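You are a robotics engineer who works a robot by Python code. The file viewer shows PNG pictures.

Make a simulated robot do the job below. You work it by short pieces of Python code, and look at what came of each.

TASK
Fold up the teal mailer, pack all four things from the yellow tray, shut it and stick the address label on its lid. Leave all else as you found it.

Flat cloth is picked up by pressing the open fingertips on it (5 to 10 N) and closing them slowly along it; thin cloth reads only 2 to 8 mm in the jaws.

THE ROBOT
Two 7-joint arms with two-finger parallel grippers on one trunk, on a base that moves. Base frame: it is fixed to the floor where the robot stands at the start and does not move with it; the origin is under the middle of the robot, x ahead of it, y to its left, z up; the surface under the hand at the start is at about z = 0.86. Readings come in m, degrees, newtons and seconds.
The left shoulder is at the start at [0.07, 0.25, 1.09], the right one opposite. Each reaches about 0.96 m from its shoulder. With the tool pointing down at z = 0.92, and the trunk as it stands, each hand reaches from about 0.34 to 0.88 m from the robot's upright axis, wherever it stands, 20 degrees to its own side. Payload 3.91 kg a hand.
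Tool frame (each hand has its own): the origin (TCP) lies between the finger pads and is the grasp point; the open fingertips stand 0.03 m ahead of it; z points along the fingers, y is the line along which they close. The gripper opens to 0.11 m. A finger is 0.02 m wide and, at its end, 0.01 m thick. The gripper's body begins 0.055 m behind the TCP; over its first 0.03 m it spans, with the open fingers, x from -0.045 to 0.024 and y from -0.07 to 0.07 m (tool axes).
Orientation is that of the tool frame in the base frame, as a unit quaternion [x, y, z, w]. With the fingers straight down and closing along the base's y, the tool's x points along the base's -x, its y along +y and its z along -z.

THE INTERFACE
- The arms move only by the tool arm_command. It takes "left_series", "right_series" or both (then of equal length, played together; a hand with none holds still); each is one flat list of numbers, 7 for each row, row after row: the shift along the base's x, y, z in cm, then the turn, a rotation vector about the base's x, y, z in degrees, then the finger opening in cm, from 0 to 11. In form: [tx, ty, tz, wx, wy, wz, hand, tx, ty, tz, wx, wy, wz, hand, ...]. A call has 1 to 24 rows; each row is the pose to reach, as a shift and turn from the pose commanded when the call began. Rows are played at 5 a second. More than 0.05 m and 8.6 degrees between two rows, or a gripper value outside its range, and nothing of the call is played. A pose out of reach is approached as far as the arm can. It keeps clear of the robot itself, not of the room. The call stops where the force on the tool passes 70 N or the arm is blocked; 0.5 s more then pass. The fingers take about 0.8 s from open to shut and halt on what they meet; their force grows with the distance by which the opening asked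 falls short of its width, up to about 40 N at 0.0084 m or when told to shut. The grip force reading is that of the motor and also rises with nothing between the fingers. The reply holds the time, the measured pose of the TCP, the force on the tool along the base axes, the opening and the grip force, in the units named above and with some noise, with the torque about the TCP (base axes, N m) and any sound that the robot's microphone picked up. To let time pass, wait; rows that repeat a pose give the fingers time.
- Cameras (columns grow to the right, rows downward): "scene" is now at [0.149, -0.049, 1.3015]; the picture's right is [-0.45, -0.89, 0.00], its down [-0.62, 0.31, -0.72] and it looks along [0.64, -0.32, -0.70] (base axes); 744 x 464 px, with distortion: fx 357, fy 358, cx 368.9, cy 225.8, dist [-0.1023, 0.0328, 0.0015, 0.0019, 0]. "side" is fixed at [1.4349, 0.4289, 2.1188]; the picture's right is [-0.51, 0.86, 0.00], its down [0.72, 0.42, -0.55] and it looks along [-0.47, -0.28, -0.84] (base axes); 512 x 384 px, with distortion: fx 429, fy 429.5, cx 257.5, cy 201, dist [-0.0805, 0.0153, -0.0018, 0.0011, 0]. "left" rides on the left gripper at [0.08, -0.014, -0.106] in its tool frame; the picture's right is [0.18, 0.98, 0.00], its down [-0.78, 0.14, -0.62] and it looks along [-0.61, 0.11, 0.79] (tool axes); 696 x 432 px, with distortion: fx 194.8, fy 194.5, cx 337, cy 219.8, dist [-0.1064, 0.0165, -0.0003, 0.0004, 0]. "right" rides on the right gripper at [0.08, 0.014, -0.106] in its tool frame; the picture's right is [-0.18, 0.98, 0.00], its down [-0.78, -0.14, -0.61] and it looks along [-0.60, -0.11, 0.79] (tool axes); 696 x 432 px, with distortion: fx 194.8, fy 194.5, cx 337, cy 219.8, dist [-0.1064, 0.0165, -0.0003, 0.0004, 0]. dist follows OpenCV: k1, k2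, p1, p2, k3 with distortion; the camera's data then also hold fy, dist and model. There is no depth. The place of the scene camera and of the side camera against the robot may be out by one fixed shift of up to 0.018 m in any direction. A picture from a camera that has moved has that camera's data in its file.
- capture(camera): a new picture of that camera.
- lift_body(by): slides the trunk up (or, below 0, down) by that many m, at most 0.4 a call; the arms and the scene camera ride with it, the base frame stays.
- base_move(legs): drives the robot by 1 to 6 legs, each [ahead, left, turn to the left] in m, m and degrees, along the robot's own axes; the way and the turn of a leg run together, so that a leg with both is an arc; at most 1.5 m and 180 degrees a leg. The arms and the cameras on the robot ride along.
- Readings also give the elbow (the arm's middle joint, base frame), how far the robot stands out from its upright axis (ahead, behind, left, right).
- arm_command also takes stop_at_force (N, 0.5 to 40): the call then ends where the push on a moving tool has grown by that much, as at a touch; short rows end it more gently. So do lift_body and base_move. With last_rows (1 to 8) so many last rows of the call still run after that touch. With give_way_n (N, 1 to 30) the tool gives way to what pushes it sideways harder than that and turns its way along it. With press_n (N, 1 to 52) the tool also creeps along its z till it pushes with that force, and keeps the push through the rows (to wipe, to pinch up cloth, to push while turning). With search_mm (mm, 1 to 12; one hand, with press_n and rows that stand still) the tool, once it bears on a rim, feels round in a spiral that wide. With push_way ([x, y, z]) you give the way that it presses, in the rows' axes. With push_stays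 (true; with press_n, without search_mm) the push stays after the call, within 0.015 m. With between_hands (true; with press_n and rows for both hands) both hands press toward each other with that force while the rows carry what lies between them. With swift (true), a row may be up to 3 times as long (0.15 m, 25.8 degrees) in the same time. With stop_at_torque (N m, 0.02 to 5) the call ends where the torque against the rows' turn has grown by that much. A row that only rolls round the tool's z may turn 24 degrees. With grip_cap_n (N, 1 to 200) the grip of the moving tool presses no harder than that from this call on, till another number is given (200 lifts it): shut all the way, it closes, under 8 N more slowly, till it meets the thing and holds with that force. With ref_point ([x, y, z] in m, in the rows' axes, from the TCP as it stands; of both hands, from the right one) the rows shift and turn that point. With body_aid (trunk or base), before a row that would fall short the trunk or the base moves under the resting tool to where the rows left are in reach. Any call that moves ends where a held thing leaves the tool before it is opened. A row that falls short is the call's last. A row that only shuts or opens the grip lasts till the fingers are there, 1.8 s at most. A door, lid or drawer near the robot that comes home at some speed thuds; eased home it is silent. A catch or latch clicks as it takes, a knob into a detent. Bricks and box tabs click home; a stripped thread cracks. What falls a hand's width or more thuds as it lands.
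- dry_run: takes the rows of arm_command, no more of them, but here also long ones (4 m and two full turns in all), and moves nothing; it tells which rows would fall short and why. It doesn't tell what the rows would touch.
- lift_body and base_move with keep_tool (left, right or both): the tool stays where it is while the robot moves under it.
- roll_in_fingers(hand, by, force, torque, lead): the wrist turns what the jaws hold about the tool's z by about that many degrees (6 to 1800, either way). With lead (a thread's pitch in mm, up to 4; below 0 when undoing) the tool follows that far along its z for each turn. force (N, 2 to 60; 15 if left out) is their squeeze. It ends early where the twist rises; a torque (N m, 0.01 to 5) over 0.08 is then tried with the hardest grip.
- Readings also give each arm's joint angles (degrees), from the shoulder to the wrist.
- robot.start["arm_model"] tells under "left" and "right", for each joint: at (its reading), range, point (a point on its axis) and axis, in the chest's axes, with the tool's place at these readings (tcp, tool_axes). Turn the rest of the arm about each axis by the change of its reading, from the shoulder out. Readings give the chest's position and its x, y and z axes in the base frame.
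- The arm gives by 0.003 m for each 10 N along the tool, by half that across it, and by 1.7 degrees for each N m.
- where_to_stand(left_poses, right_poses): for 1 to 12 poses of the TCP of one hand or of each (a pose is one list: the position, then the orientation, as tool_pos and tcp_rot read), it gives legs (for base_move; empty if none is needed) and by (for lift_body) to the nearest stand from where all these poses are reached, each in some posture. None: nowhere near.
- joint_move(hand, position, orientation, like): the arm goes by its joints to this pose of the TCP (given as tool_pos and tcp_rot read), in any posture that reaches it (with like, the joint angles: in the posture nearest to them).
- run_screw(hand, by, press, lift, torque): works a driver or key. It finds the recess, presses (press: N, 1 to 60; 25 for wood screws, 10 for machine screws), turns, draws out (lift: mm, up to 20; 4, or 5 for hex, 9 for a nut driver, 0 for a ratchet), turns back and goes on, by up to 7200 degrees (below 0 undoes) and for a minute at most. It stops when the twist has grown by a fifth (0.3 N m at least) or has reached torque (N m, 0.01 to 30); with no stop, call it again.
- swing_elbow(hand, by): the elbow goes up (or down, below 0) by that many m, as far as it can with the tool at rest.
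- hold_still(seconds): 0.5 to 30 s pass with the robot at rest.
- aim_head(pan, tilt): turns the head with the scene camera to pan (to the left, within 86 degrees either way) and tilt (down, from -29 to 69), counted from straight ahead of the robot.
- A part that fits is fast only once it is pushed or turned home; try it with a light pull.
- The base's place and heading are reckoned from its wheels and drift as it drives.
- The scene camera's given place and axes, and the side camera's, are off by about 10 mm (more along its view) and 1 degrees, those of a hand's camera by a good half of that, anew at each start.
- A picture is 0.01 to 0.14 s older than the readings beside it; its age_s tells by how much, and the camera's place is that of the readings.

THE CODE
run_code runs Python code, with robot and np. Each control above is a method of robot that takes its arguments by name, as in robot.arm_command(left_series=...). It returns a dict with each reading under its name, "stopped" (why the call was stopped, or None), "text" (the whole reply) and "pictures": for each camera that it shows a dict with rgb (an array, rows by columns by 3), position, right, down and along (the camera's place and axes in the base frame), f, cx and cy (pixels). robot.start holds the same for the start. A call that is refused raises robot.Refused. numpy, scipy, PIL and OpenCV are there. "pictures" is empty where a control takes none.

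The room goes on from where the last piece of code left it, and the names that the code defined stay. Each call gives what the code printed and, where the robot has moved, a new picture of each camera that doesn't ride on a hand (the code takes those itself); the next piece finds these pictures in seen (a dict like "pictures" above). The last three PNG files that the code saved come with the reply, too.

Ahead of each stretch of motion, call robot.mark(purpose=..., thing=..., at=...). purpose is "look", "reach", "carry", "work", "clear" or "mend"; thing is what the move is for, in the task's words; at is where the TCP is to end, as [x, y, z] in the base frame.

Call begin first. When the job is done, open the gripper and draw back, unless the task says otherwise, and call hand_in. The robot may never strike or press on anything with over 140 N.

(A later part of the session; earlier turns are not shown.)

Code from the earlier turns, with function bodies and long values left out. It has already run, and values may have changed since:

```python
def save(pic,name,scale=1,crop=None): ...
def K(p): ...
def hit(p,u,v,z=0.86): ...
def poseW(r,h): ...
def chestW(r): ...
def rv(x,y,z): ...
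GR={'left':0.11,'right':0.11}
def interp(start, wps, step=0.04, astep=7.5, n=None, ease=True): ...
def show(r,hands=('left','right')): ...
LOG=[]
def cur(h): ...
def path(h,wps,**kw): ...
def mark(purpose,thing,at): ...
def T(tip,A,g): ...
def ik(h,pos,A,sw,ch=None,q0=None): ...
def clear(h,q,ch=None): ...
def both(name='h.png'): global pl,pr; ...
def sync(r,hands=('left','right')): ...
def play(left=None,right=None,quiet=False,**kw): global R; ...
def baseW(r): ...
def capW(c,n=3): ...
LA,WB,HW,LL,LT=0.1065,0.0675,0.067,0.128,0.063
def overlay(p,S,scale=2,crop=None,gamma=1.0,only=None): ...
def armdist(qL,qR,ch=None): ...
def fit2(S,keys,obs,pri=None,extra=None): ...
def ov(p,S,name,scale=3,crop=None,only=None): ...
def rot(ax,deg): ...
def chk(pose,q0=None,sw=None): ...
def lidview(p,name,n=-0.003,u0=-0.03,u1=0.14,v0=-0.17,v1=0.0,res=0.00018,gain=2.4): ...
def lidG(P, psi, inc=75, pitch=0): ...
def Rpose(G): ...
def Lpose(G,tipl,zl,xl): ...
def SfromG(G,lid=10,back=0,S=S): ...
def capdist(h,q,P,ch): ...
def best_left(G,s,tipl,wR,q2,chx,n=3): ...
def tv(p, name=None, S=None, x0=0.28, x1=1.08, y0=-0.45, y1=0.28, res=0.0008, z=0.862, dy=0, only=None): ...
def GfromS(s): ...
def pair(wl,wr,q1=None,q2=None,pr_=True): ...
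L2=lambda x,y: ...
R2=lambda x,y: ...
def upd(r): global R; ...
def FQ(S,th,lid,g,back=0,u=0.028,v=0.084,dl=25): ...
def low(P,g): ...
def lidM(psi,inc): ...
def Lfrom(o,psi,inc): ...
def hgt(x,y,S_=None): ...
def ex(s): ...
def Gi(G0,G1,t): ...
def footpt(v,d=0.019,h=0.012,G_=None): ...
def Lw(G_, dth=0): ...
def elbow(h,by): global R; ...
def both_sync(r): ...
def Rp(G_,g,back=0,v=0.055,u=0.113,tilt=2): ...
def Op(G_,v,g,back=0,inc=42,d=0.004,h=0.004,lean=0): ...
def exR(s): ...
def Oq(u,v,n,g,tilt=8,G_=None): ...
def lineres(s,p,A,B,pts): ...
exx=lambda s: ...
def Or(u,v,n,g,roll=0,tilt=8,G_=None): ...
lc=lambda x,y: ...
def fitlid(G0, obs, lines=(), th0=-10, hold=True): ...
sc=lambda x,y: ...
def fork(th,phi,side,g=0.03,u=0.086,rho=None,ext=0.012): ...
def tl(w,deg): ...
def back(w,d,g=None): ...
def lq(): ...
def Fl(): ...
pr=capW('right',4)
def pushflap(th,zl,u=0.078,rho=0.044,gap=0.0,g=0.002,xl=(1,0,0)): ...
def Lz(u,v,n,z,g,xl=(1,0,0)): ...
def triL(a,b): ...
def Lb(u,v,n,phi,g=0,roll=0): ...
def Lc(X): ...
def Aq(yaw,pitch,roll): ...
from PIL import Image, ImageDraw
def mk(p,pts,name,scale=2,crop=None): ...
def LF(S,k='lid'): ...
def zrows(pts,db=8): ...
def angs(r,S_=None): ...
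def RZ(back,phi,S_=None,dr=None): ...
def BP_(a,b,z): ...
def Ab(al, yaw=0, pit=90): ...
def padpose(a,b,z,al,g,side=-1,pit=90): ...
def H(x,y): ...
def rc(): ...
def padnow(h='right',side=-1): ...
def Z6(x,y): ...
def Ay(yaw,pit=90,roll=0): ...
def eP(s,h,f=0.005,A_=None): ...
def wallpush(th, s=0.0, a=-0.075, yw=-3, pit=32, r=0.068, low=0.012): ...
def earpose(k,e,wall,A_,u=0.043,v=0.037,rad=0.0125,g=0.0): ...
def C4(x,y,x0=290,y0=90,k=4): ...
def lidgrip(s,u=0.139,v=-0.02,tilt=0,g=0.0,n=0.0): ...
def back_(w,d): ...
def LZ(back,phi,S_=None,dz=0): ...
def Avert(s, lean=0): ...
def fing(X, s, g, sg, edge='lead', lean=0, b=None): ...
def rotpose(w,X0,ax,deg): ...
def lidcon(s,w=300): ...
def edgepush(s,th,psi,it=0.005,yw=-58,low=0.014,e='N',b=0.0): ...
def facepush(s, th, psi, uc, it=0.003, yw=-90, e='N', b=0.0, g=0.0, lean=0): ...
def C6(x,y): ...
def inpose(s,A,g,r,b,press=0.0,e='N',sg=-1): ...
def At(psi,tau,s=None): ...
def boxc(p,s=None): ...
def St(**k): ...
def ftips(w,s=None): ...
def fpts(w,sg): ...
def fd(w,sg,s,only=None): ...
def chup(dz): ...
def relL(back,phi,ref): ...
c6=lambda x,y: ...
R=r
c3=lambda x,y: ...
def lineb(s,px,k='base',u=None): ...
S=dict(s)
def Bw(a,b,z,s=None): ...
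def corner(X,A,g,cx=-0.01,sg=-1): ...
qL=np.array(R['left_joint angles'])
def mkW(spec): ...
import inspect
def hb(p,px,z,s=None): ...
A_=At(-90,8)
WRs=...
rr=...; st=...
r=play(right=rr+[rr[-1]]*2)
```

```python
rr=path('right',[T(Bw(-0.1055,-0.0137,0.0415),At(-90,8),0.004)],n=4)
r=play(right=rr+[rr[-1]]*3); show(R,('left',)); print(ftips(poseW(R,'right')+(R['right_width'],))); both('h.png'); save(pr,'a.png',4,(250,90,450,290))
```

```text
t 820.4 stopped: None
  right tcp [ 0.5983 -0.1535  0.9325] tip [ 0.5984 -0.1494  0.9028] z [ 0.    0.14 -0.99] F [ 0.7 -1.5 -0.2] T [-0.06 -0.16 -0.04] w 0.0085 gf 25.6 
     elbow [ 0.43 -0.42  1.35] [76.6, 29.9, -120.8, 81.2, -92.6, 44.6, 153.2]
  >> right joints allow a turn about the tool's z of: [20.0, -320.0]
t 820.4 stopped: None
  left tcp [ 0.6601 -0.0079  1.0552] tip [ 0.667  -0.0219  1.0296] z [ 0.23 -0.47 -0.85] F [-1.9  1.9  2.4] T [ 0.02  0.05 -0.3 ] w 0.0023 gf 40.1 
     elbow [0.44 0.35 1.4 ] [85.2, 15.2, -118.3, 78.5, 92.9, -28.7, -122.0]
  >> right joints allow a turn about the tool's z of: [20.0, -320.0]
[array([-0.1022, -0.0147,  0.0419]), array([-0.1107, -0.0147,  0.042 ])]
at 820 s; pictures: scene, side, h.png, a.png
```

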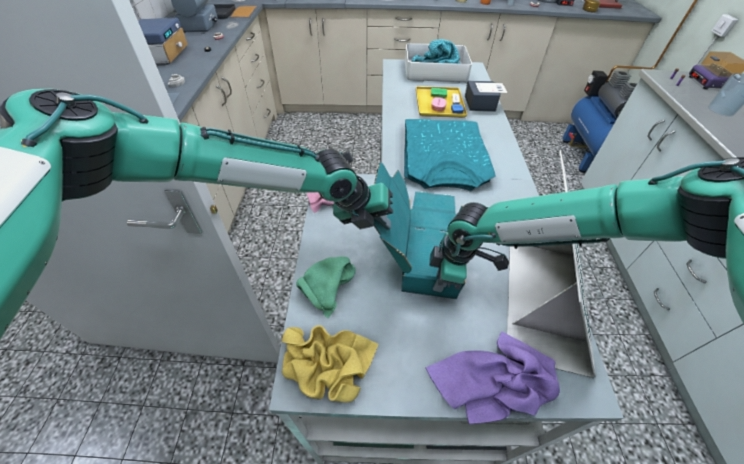

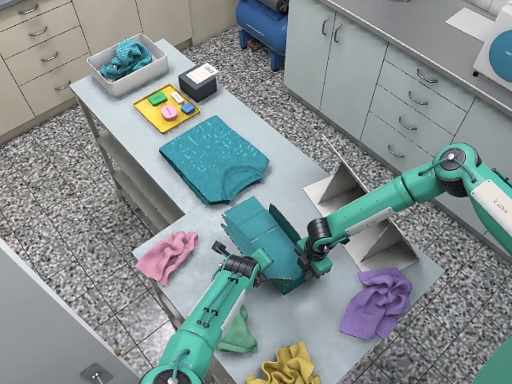

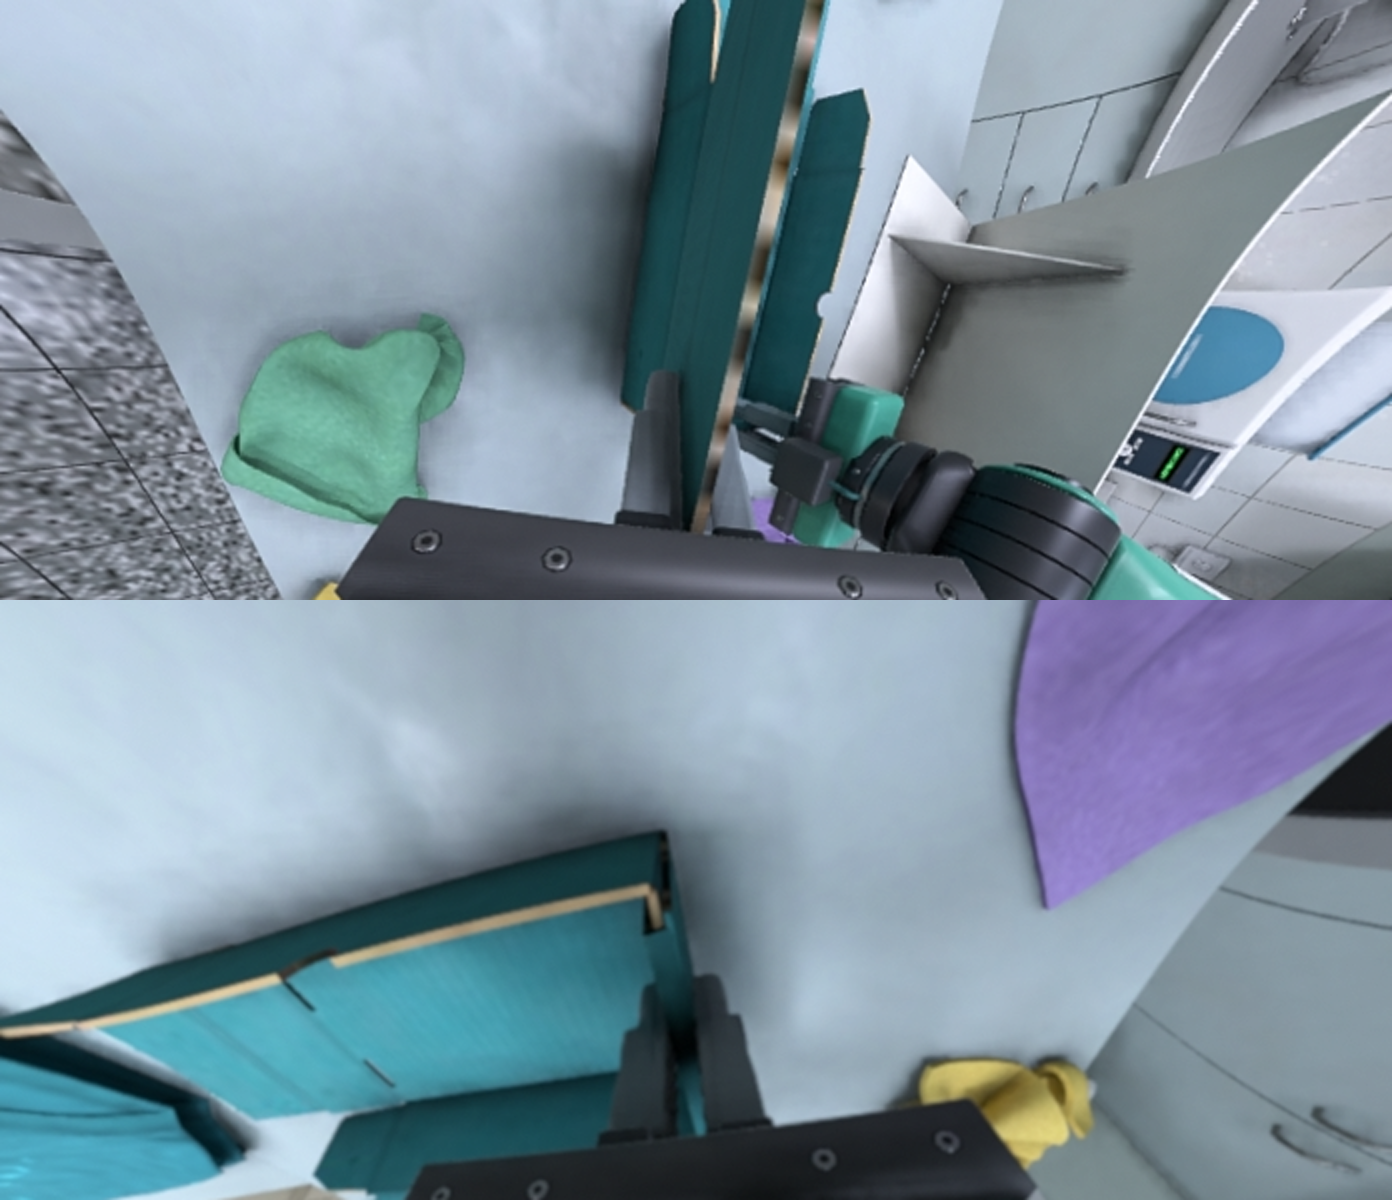

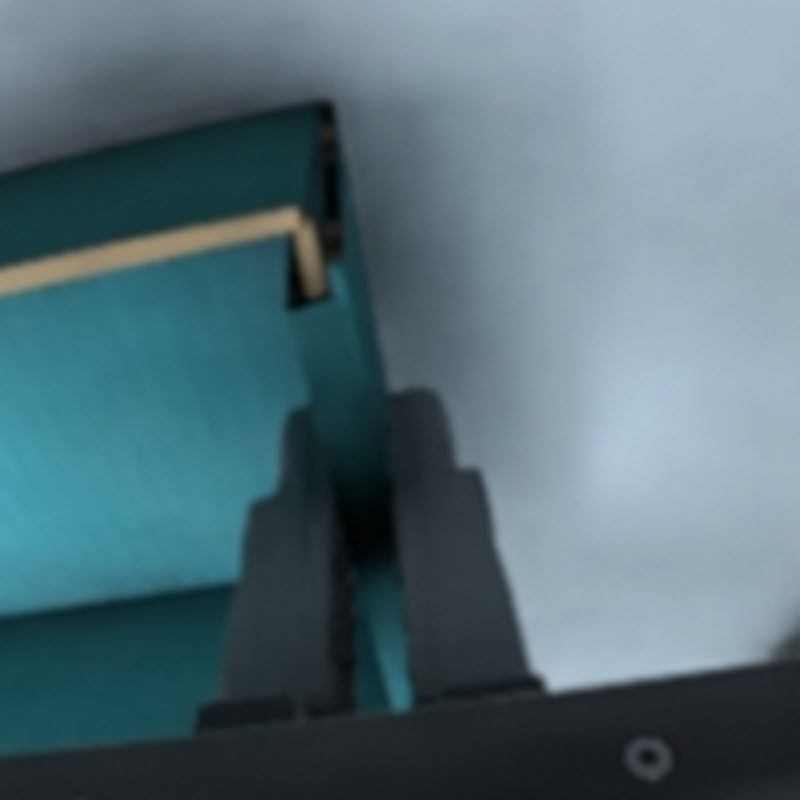

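```python
print([k for k in R if k not in ('pictures',)])
rr=path('right',[T(Bw(-0.1055,-0.0137,0.032),At(-90,8),0.002)],n=4)
r=play(right=rr+[rr[-1]]*3,stop_at_force=30); print(r['text']); print(ftips(poseW(R,'right')+(R['right_width'],))); both('h.png'); save(pr,'a.png',4,(250,90,450,290))
```

```text
['stopped', 'text', 't', 'left_tool_pos', 'left_tcp_rot', 'left_force', 'left_mean force', 'left_wrist_torque', 'left_width', 'left_gripper_force', 'left_joint angles', 'left_elbow', 'right_tool_pos', 'right_tcp_rot', 'right_force', 'right_mean force', 'right_wrist_torque', 'right_width', 'right_gripper_force', 'right_joint angles', 'right_elbow', "right joints allow a turn about the tool's z of", 'trunk travel left (down, up)', 'robot x, y, heading', 'stands out', 'chest position', 'chest axes', 'head pan, tilt']
t 821.9 stopped: None
  right tcp [ 0.5988 -0.1514  0.9292] tip [ 0.5992 -0.1471  0.8995] z [ 0.01  0.14 -0.99] F [-0.6 -3.3 18.6] T [-0.04 -0.02  0.04] w 0.0085 gf 29.4 
     elbow [ 0.43 -0.42  1.35] [76.2, 29.7, -120.6, 80.6, -92.7, 44.3, 153.0]
  >> right joints allow a turn about the tool's z of: [20.0, -320.0]
t: 821.9
left_tool_pos: [0.9934, 0.1892, 1.0552]
left_tcp_rot: [-0.547, 0.793, 0.117, -0.243]
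left_force: [0.4, 1.0, -0.3]
left_mean force: [1.12, 1.68, -0.56]
left_wrist_torque: [0.25, -0.24, -0.53]
left_width: 0.0023
left_gripper_force: 40.5
left_joint angles: [85.2, 14.8, -118.6, 78.2, 92.4, -28.6, -121.6]
left_elbow: [1.4049, 0.2835, 1.4042]
right_tool_pos: [0.8757, 0.2929, 0.9292]
right_tcp_rot: [0.22, 0.973, -0.013, 0.071]
right_force: [-2.9, 1.6, 18.6]
right_mean force: [-1.9, 1.65, 18.39]
right_wrist_torque: [-0.01, 0.05, 0.04]
right_width: 0.0085
right_gripper_force: 29.4
right_joint angles: [76.2, 29.7, -120.6, 80.6, -92.7, 44.3, 153.0]
right_elbow: [0.6769, 0.5355, 1.351]
right joints allow a turn about the tool's z of: [20.0, -320.0]
trunk travel left (down, up): [-0.884, 0.056]
robot x, y, heading: [1.2083, 0.8166, -105.9]
stands out: [0.739, 0.29, 0.42, 0.521]
chest position: [1.2049, 0.8116, 1.4469]
chest axes: [[-0.2737, -0.9618, -0.0027], [0.9618, -0.2737, 0.0004], [-0.0011, -0.0025, 1.0]]
head pan, tilt: [0.0, 50.0]
[array([-0.1018, -0.0123,  0.0386]), array([-0.1103, -0.0123,  0.0387])]
at 822 s; pictures: scene, side, h.png, a.png
```

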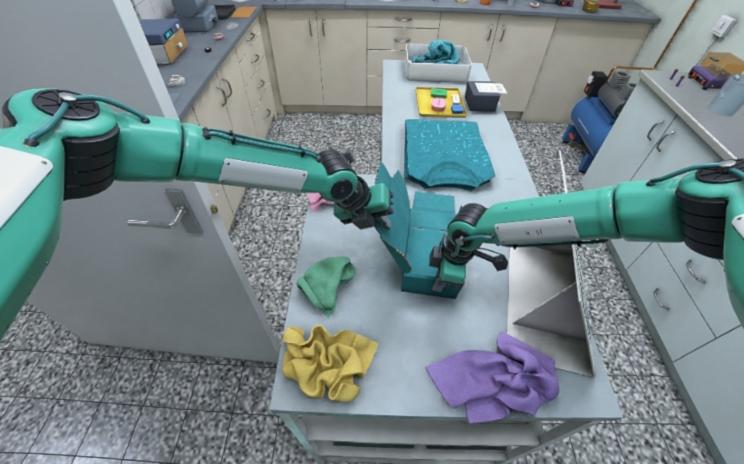

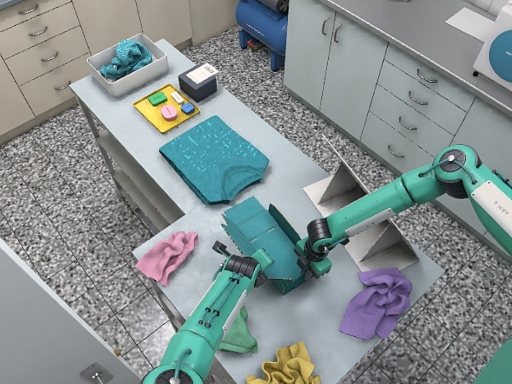

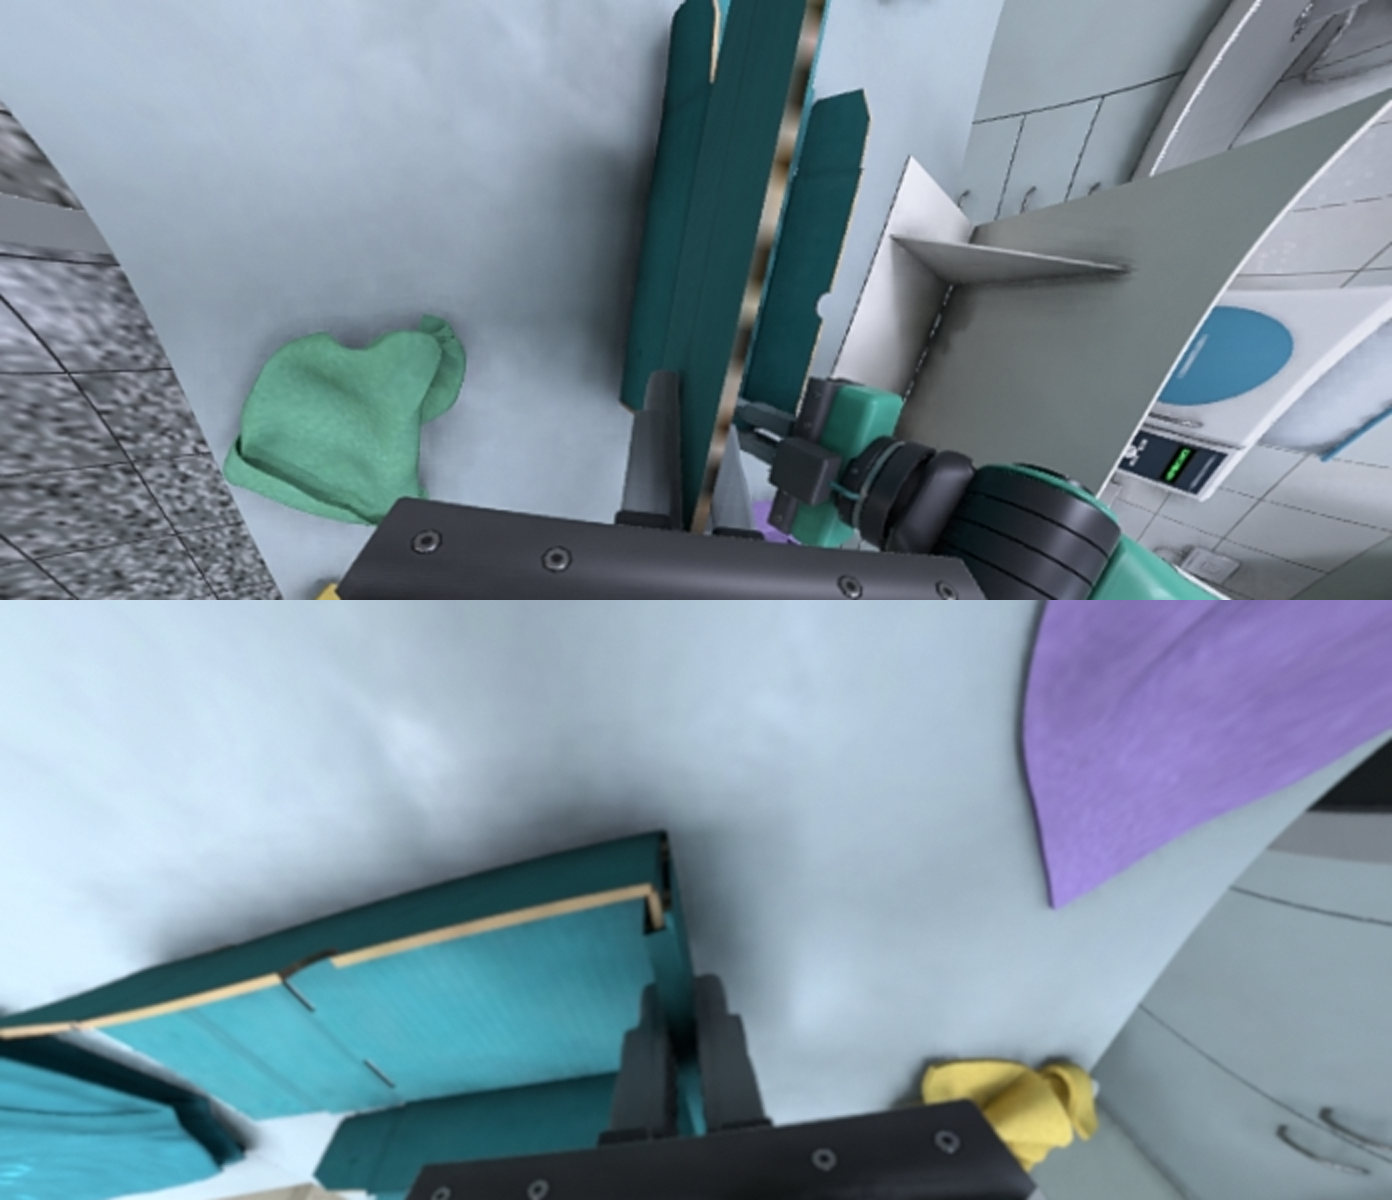

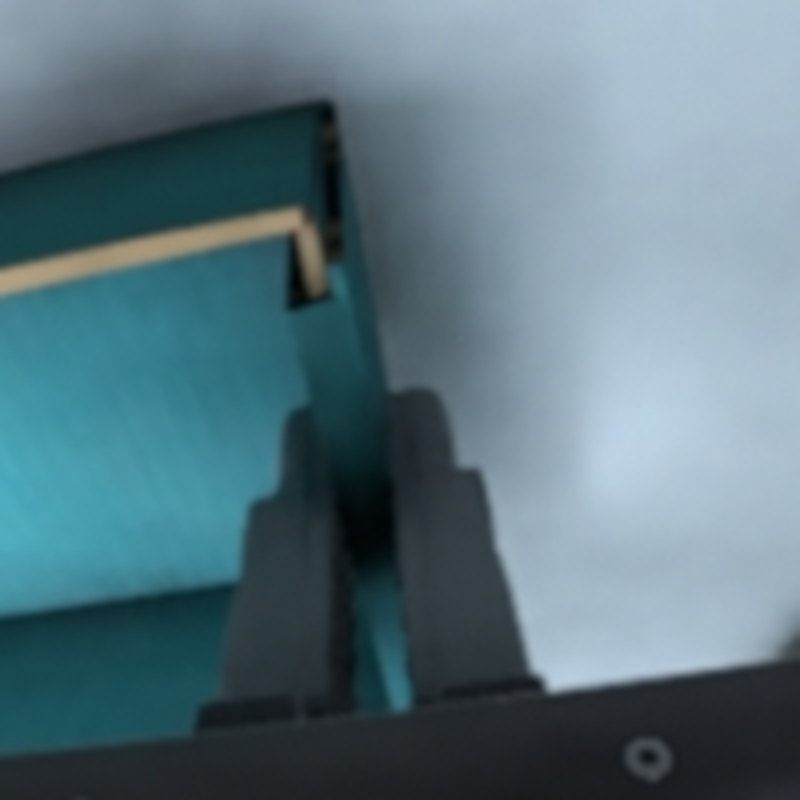

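```python
import re
for r_ in LOG:
    for l in r_['text'].split('\n'):
        if re.search('click|sound|heard|thud|micro|noise',l): print(r_['t'],l)
p1=capW('right',6); ps=capW('scene',6); pd=capW('side',6)
Image.fromarray(overlay(p1,None,scale=8,crop=(290,100,390,280),gamma=0.6)).save('a.png')
Image.fromarray(np.hstack([overlay(ps,None,scale=8,crop=(390,230,480,310),gamma=0.6),overlay(pd,None,scale=8,crop=(250,220,340,300),gamma=0.6)])).save('b.png')
```

```text
at 822 s; pictures: a.png, b.png
```

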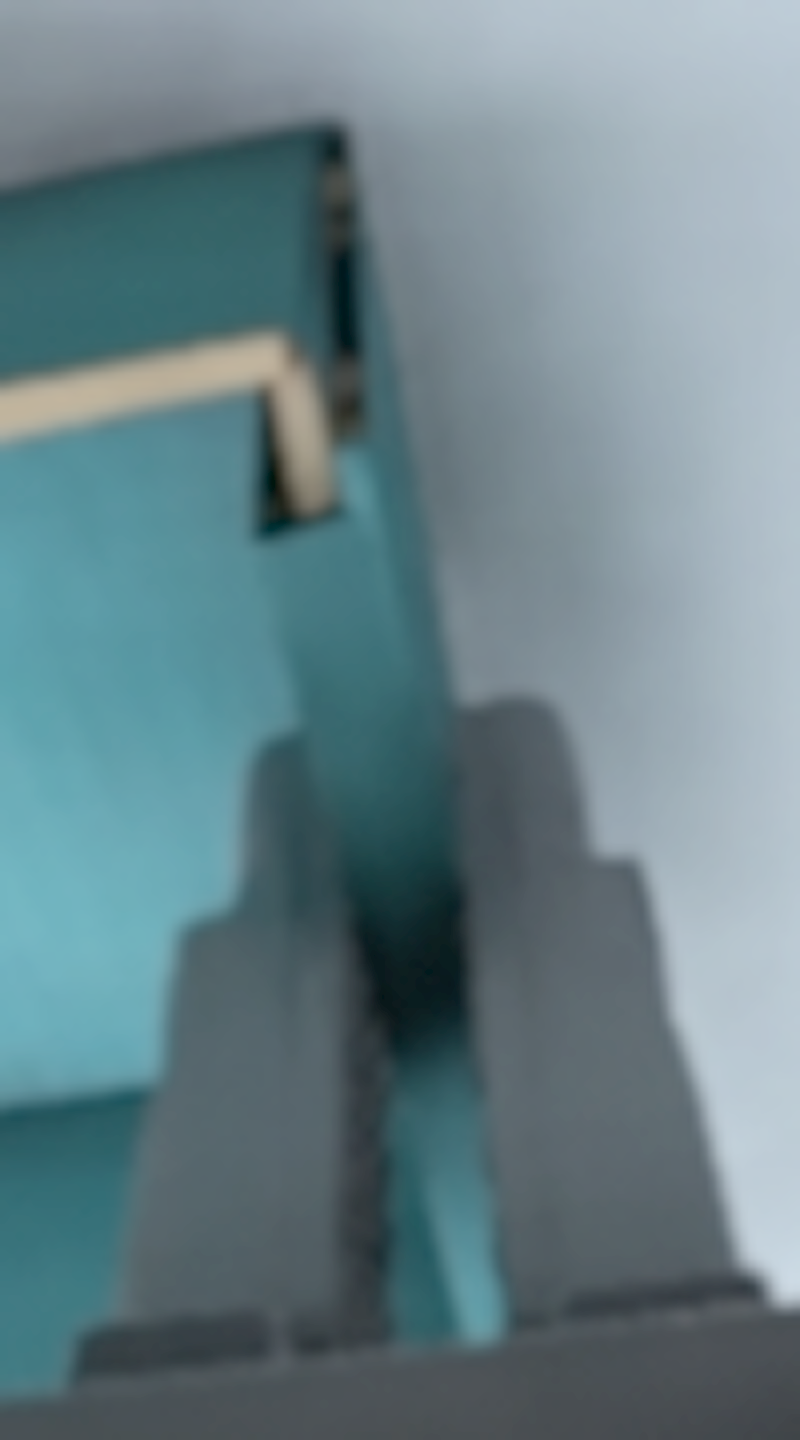

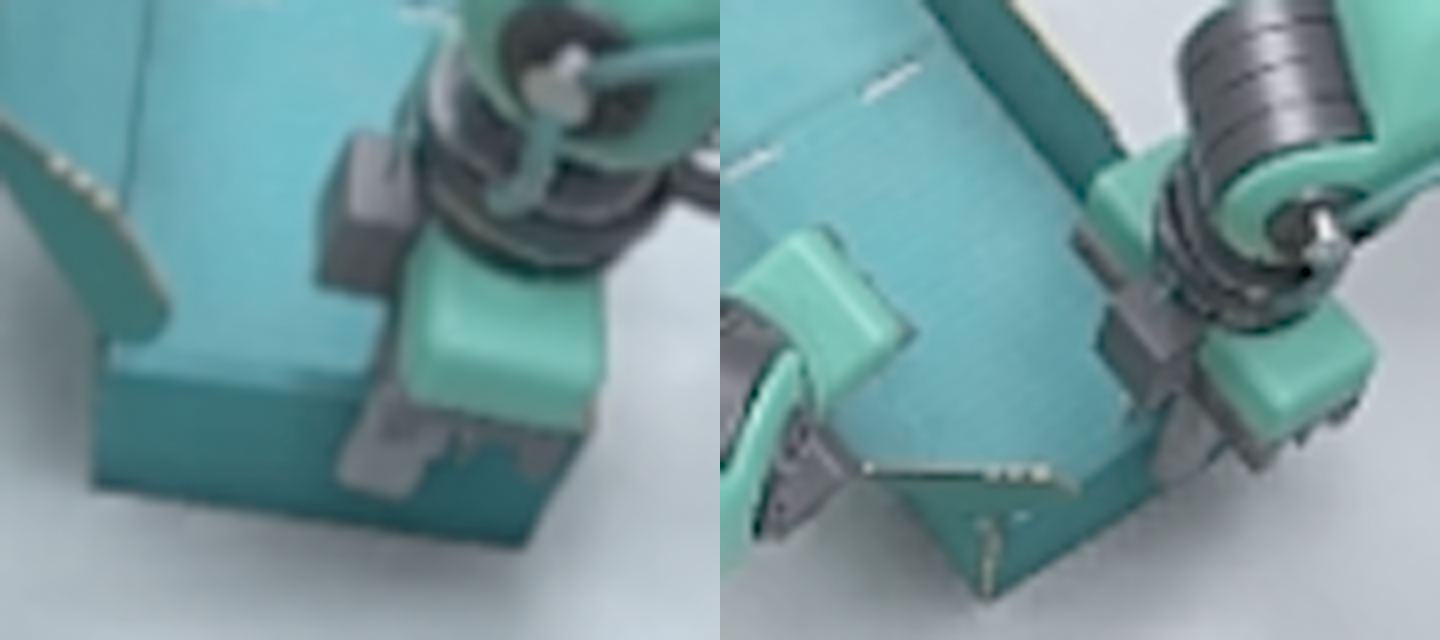

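```python
rr=path('right',[T(Bw(-0.1055,-0.0137,0.018),At(-90,8),0.0)],n=6)
r=play(right=rr+[rr[-1]]*3,stop_at_force=20,grip_cap_n=10); print(ftips(poseW(R,'right')+(R['right_width'],))); both('h.png'); Image.fromarray(overlay(pr,None,scale=6,crop=(280,100,400,280),gamma=0.6)).save('a.png')
```

```text
t 823.9 stopped: None
  right tcp [ 0.5987 -0.1501  0.9175] tip [ 0.5989 -0.1458  0.8878] z [ 0.01  0.14 -0.99] F [ 1.4  0.9 13.8] T [ 0.06 -0.17  0.01] w 0.009 gf 11.5 
     elbow [ 0.43 -0.41  1.34] [74.5, 28.9, -120.3, 78.4, -92.3, 43.5, 151.6]
  >> right joints allow a turn about the tool's z of: [20.0, -320.0]
  >> heard: click, click
[array([-0.102 , -0.0111,  0.0269]), array([-0.111 , -0.0111,  0.027 ])]
at 824 s; pictures: scene, side, h.png, a.png
```

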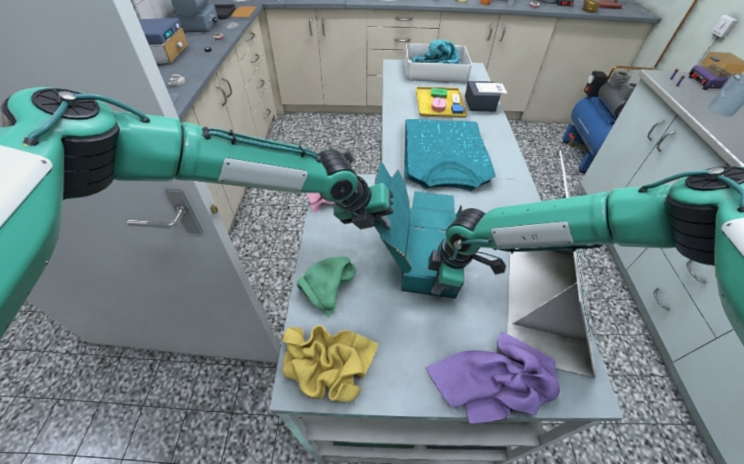

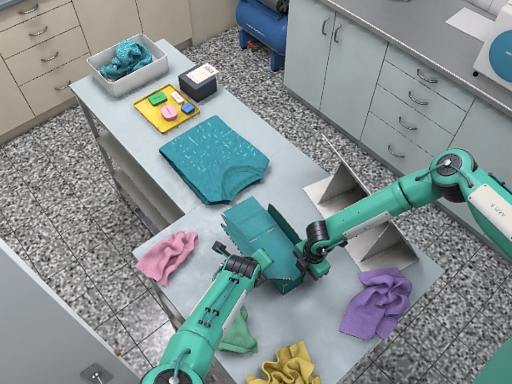

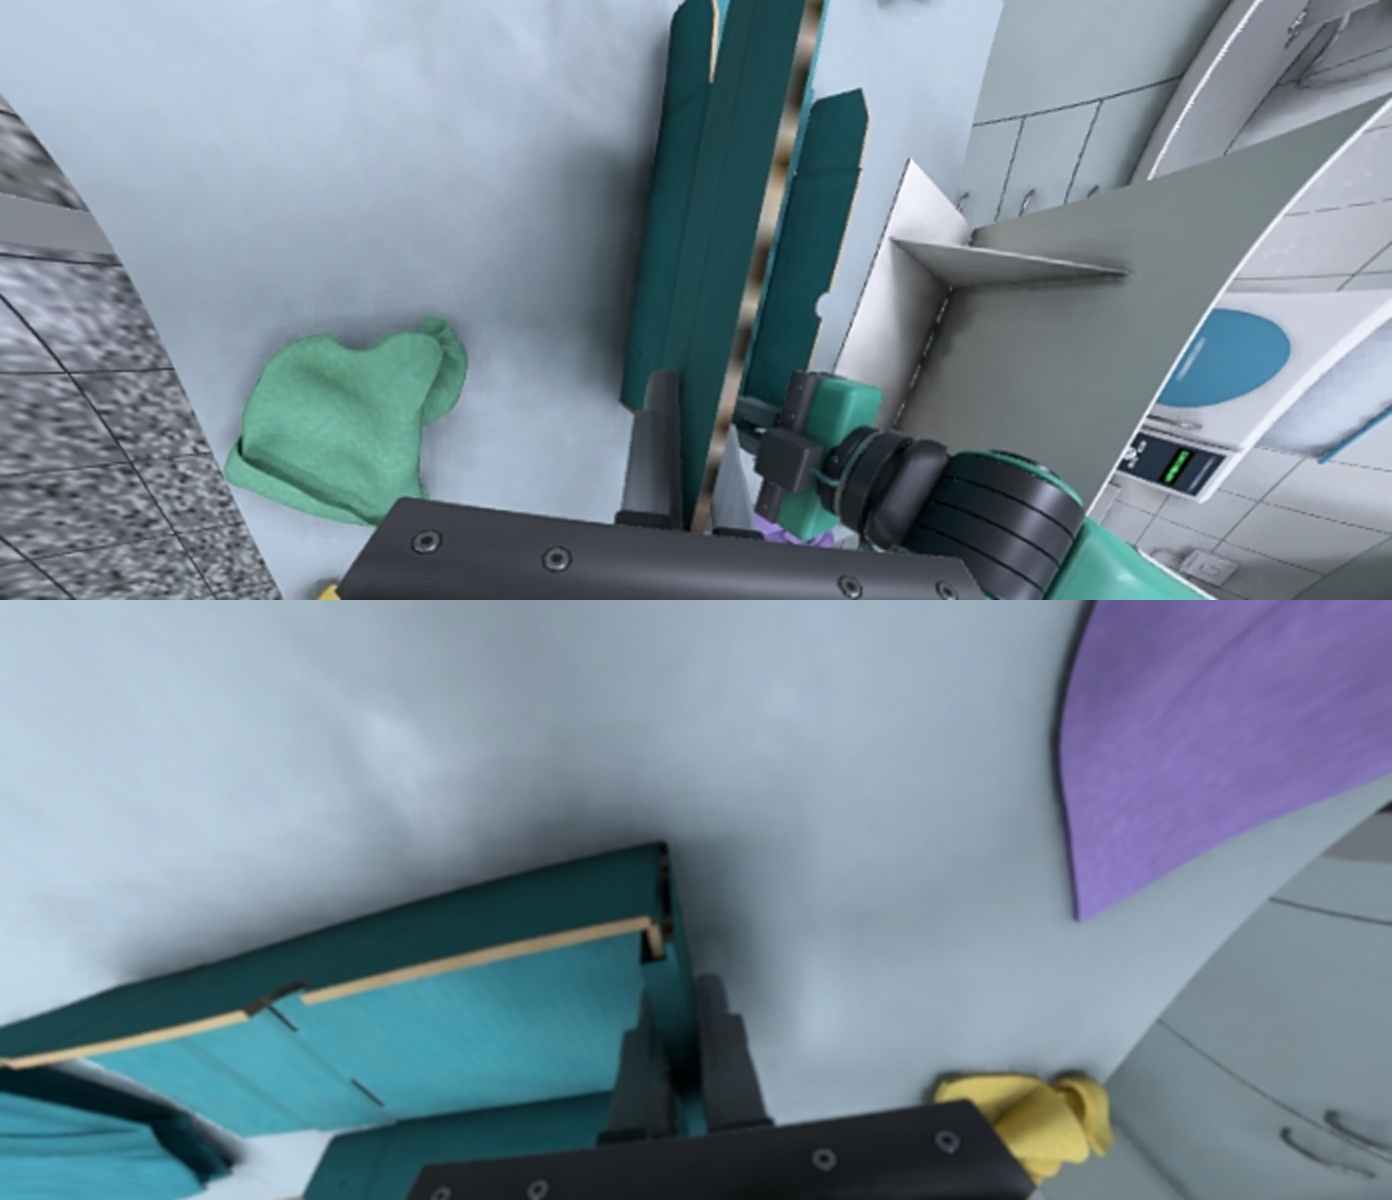

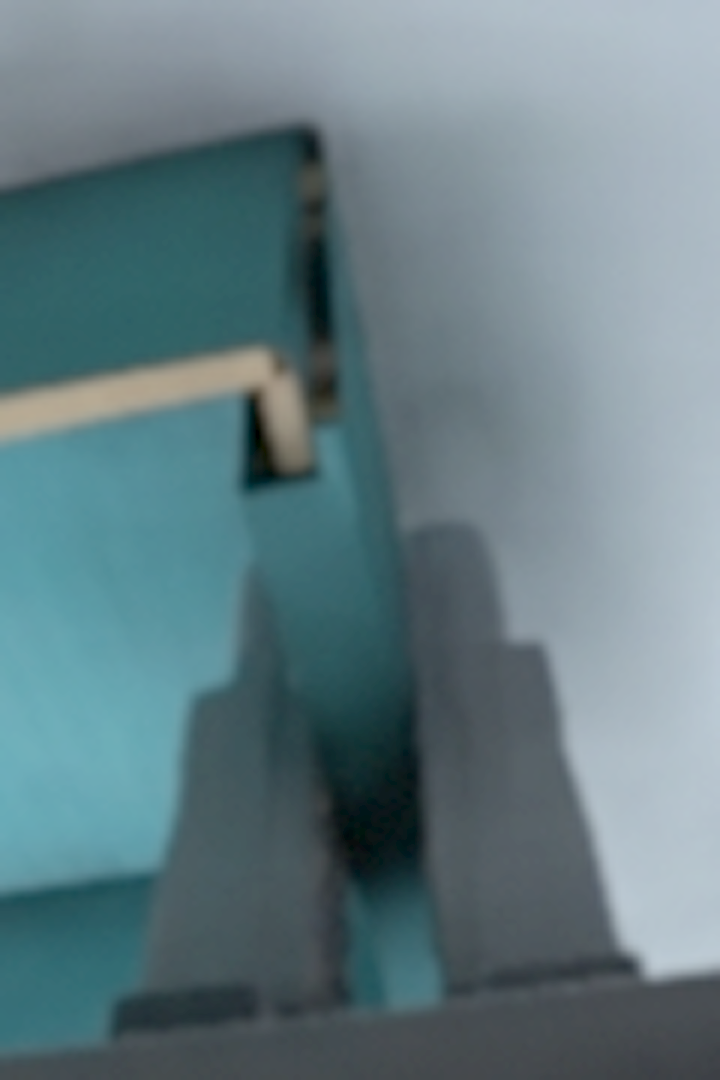

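```python
S.update(sideN=90,innN=180,front=87,back=87,lid=-24,eFN=90,eBN=90,dustN=58)
# refit from the right camera + lid hold
H2=lambda x,y:H(x,y)
obs=[(pr,'front',(0.067,-0.1045,0),H(650,921),1),(pr,'front',(0,-0.1045,-0.001),H(660,844),1),(pr,'front',(0.067,-0.0135,0),H(303,995),0.7),(pr,'front',(0.067,0.0135,0),H(247,1016),0.7),(pr,'base',(LA,WB,0),H(420,1118),0.5)]
S=fit2(S,['x','y','yaw','front','back','lid'],obs,extra=lambda s:lidcon(s)+[(boxc(poseW(R,'right')[0],s)[0]+0.1035)*1000])
ov(pr,S,'a.png',2,(0,0,696,300))
def stance(turn,z):
    p,M=chestW(R); Q=rv(0,0,turn); b0=np.r_[baseW(R)[:2],0]; pp=b0+Q@(p-b0); pp[2]=z; return (pp,Q@M)
SD=St(x=0.595,y=-0.135,yaw=-4,back=87,lid=-39)
wlD=LZ(87,48,SD)
tests={'ear0':T(Bw(0.17,0.02,0.03,SD),At(20,0,SD),0.11),'ear1':T(Bw(0.055,0,0.03,SD),At(0,0,SD),0.09),'tip':T(Bw(0.262,0,0.03,SD),At(-90,0,SD),0.0),'roll':T(Bw(0.103,0,0.03,SD),At(-90,0,SD),0.01)}
for turn,z in [(0,1.25),(15,1.3),(20,1.3),(20,1.22),(25,1.3)]:
    c_=stance(turn,z); ql,el=ik('left',wlD[0],wlD[1],30,c_,qL); print('stance',turn,z,'L',ql.round(0),round(el,2),clear('left',ql,c_)[1])
    for k,w in tests.items():
        q,e=ik('right',w[0],w[1],20,c_,np.array([80,20,-115,60,-90,60,60 if 'ear' in k else 150.])); print('   ',k,q.round(0),round(e,2),'board',clear('right',q,c_)[0].min(),'arms',armdist(ql,q,c_))
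```

```text
{'x': 0.7059, 'y': -0.1395, 'yaw': -6.1109, 'front': 82.4711, 'back': 93.4285, 'lid': -30.367}
res [ 1.  -1.9 -1.2  0.5  3.4  1.3 -1.4  0.5 -3.7  1.7 -0.4  0.1 -0.2 -0.
 -1.   1.1 -2. ]
stance 0 1.25 L [ 110.   31. -128.  114.   80.  -15.  -90.] 0.0 0.253
    ear0 [  88.   16. -112.   52.  -77.   71.   21.] 0.0 board 0.032 arms 0.191
    ear1 [  92.   29. -115.   85.  -85.   66.   60.] 0.0 board 0.025 arms 0.137
    tip [  82.   -3. -140.    6.  -41.   74.  103.] 1.15 board 0.072 arms 0.149
    roll [  91.   25. -114.   74.  -82.   68.  143.] 0.0 board 0.028 arms 0.169
stance 15 1.3 L [ 101.   11. -124.   99.  104.  -13. -118.] 0.0 0.274
    ear0 [  85.   40. -113.   69.  -84.   65.   30.] 0.0 board 0.059 arms 0.204
    ear1 [  89.   51. -117.   96.  -94.   62.   67.] 0.0 board 0.04 arms 0.137
    tip [  81.   29. -109.   38.  -76.   69.  119.] 0.0 board 0.06 arms 0.226
    roll [  87.   48. -115.   86.  -90.   63.  150.] 0.0 board 0.044 arms 0.169
stance 20 1.3 L [ 100.    5. -122.   95.  116.  -14. -130.] 0.0 0.282
    ear0 [  85.   48. -113.   74.  -86.   64.   32.] 0.0 board 0.06 arms 0.206
    ear1 [  89.   59. -118.  100.  -96.   62.   69.] 0.0 board 0.04 arms 0.137
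    tip [  81.   39. -109.   47.  -78.   68.  123.] 0.0 board 0.059 arms 0.241
    roll [  88.   56. -116.   90.  -92.   62.  151.] 0.0 board 0.045 arms 0.169
stance 20 1.22 L [ 107.    7. -118.   98.  122.  -20. -131.] 0.0 0.284
    ear0 [  96.   50. -117.   79.  -82.   69.   33.] 0.0 board 0.033 arms 0.206
    ear1 [ 103.   60. -124.  104.  -89.   67.   68.] 0.0 board 0.021 arms 0.137
    tip [  90.   42. -112.   54.  -76.   73.  125.] 0.0 board 0.024 arms 0.248
    roll [ 100.   57. -121.   95.  -86.   67.  151.] 0.0 board 0.023 arms 0.169
stance 25 1.3 L [  99.   -1. -121.   90.  126.  -16. -141.] 0.0 0.288
    ear0 [  85.   56. -113.   79.  -87.   64.   33.] 0.0 board 0.061 arms 0.207
    ear1 [  89.   66. -118.  103.  -98.   62.   70.] 0.0 board 0.041 arms 0.137
    tip [  81.   48. -108.   54.  -80.   67.  125.] 0.0 board 0.061 arms 0.251
    roll [  88.   64. -116.   94.  -93.   62.  152.] 0.0 board 0.046 arms 0.169
at 824 s; pictures: a.png
```

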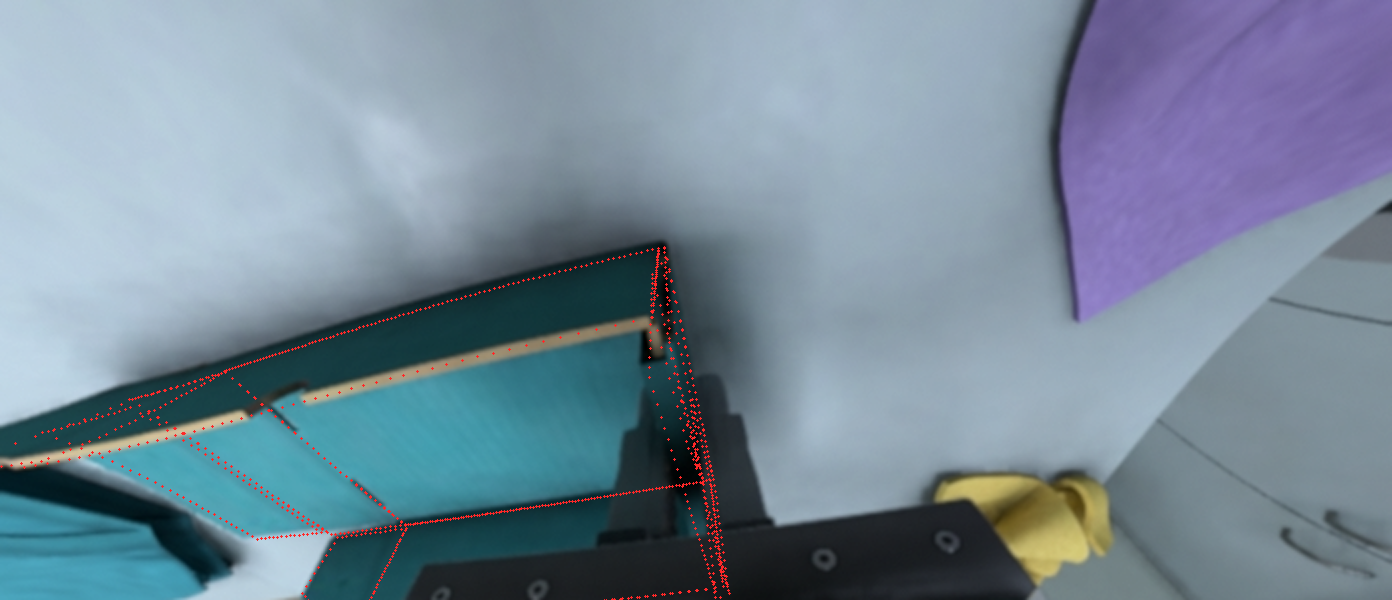

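```python
S.update(x=0.704,y=-0.143,yaw=-6.5,front=86,back=89,lid=-26)
p,A_=poseW(R,'right'); GR['right']=0.009
w1=(p+np.array([0,0,0.001]),A_,0.028); w2=(p-A_[:,2]*0.062,A_,0.04)
rr=path('right',[w1],n=2)+interp(w1,[w2],n=3)
mark('clear','near side wall of the mailer',w2[0])
r=play(right=rr,grip_cap_n=200); rc()
mark('reach','far ears of the mailer',w2[0])
r=robot.base_move(legs=[[0,0,15]],keep_tool='both'); R=r; LOG.append(r); print(r['stopped'],baseW(r)); rc()
r=robot.lift_body(by=-0.12,keep_tool='both'); R=r; LOG.append(r); show(r); rc(); sync(R)
both('h.png')
```

```text
t 826.0 stopped: None
  right tcp [ 0.5956 -0.1583  0.981 ] tip [ 0.5953 -0.1538  0.9513] z [-0.01  0.15 -0.99] F [ 0.8  0.2 -0.1] T [ 0.03 -0.01 -0.03] w 0.0402 gf 0.1 
     elbow [ 0.42 -0.44  1.39] [80.8, 33.2, -119.9, 86.8, -91.1, 47.8, 154.0]
  >> right joints allow a turn about the tool's z of: [20.0, -320.0]
swivel 23 [0.205 0.082 0.133 0.162 0.092] door 0.222 arms 0.079
None [-0.0001  0.0054 17.    ]
swivel 27 [0.223 0.086 0.131 0.161 0.092] door 0.264 arms 0.079
t 831.1 stopped: None
  left tcp [ 0.6619 -0.0089  1.0538] tip [ 0.6692 -0.0227  1.0282] z [ 0.24 -0.46 -0.85] F [-0.1 -0.8 -0.7] T [0.04 0.06 0.  ] w 0.0023 gf 39.6 
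     elbow [0.39 0.35 1.32] [89.9, -1.2, -107.7, 70.1, 102.8, -42.3, -132.8]
  right tcp [ 0.5959 -0.1591  0.9803] tip [ 0.5956 -0.1546  0.9506] z [-0.01  0.15 -0.99] F [-0.5  0.6  0.2] T [-0.02  0.03  0.  ] w 0.0402 gf 0.1 
     elbow [ 0.44 -0.48  1.34] [95.5, 60.8, -122.4, 109.0, -92.1, 55.3, 161.2]
swivel 20 [0.162 0.059 0.129 0.159 0.09 ] door 0.256 arms 0.079
at 831 s; pictures: scene, side, h.png
```

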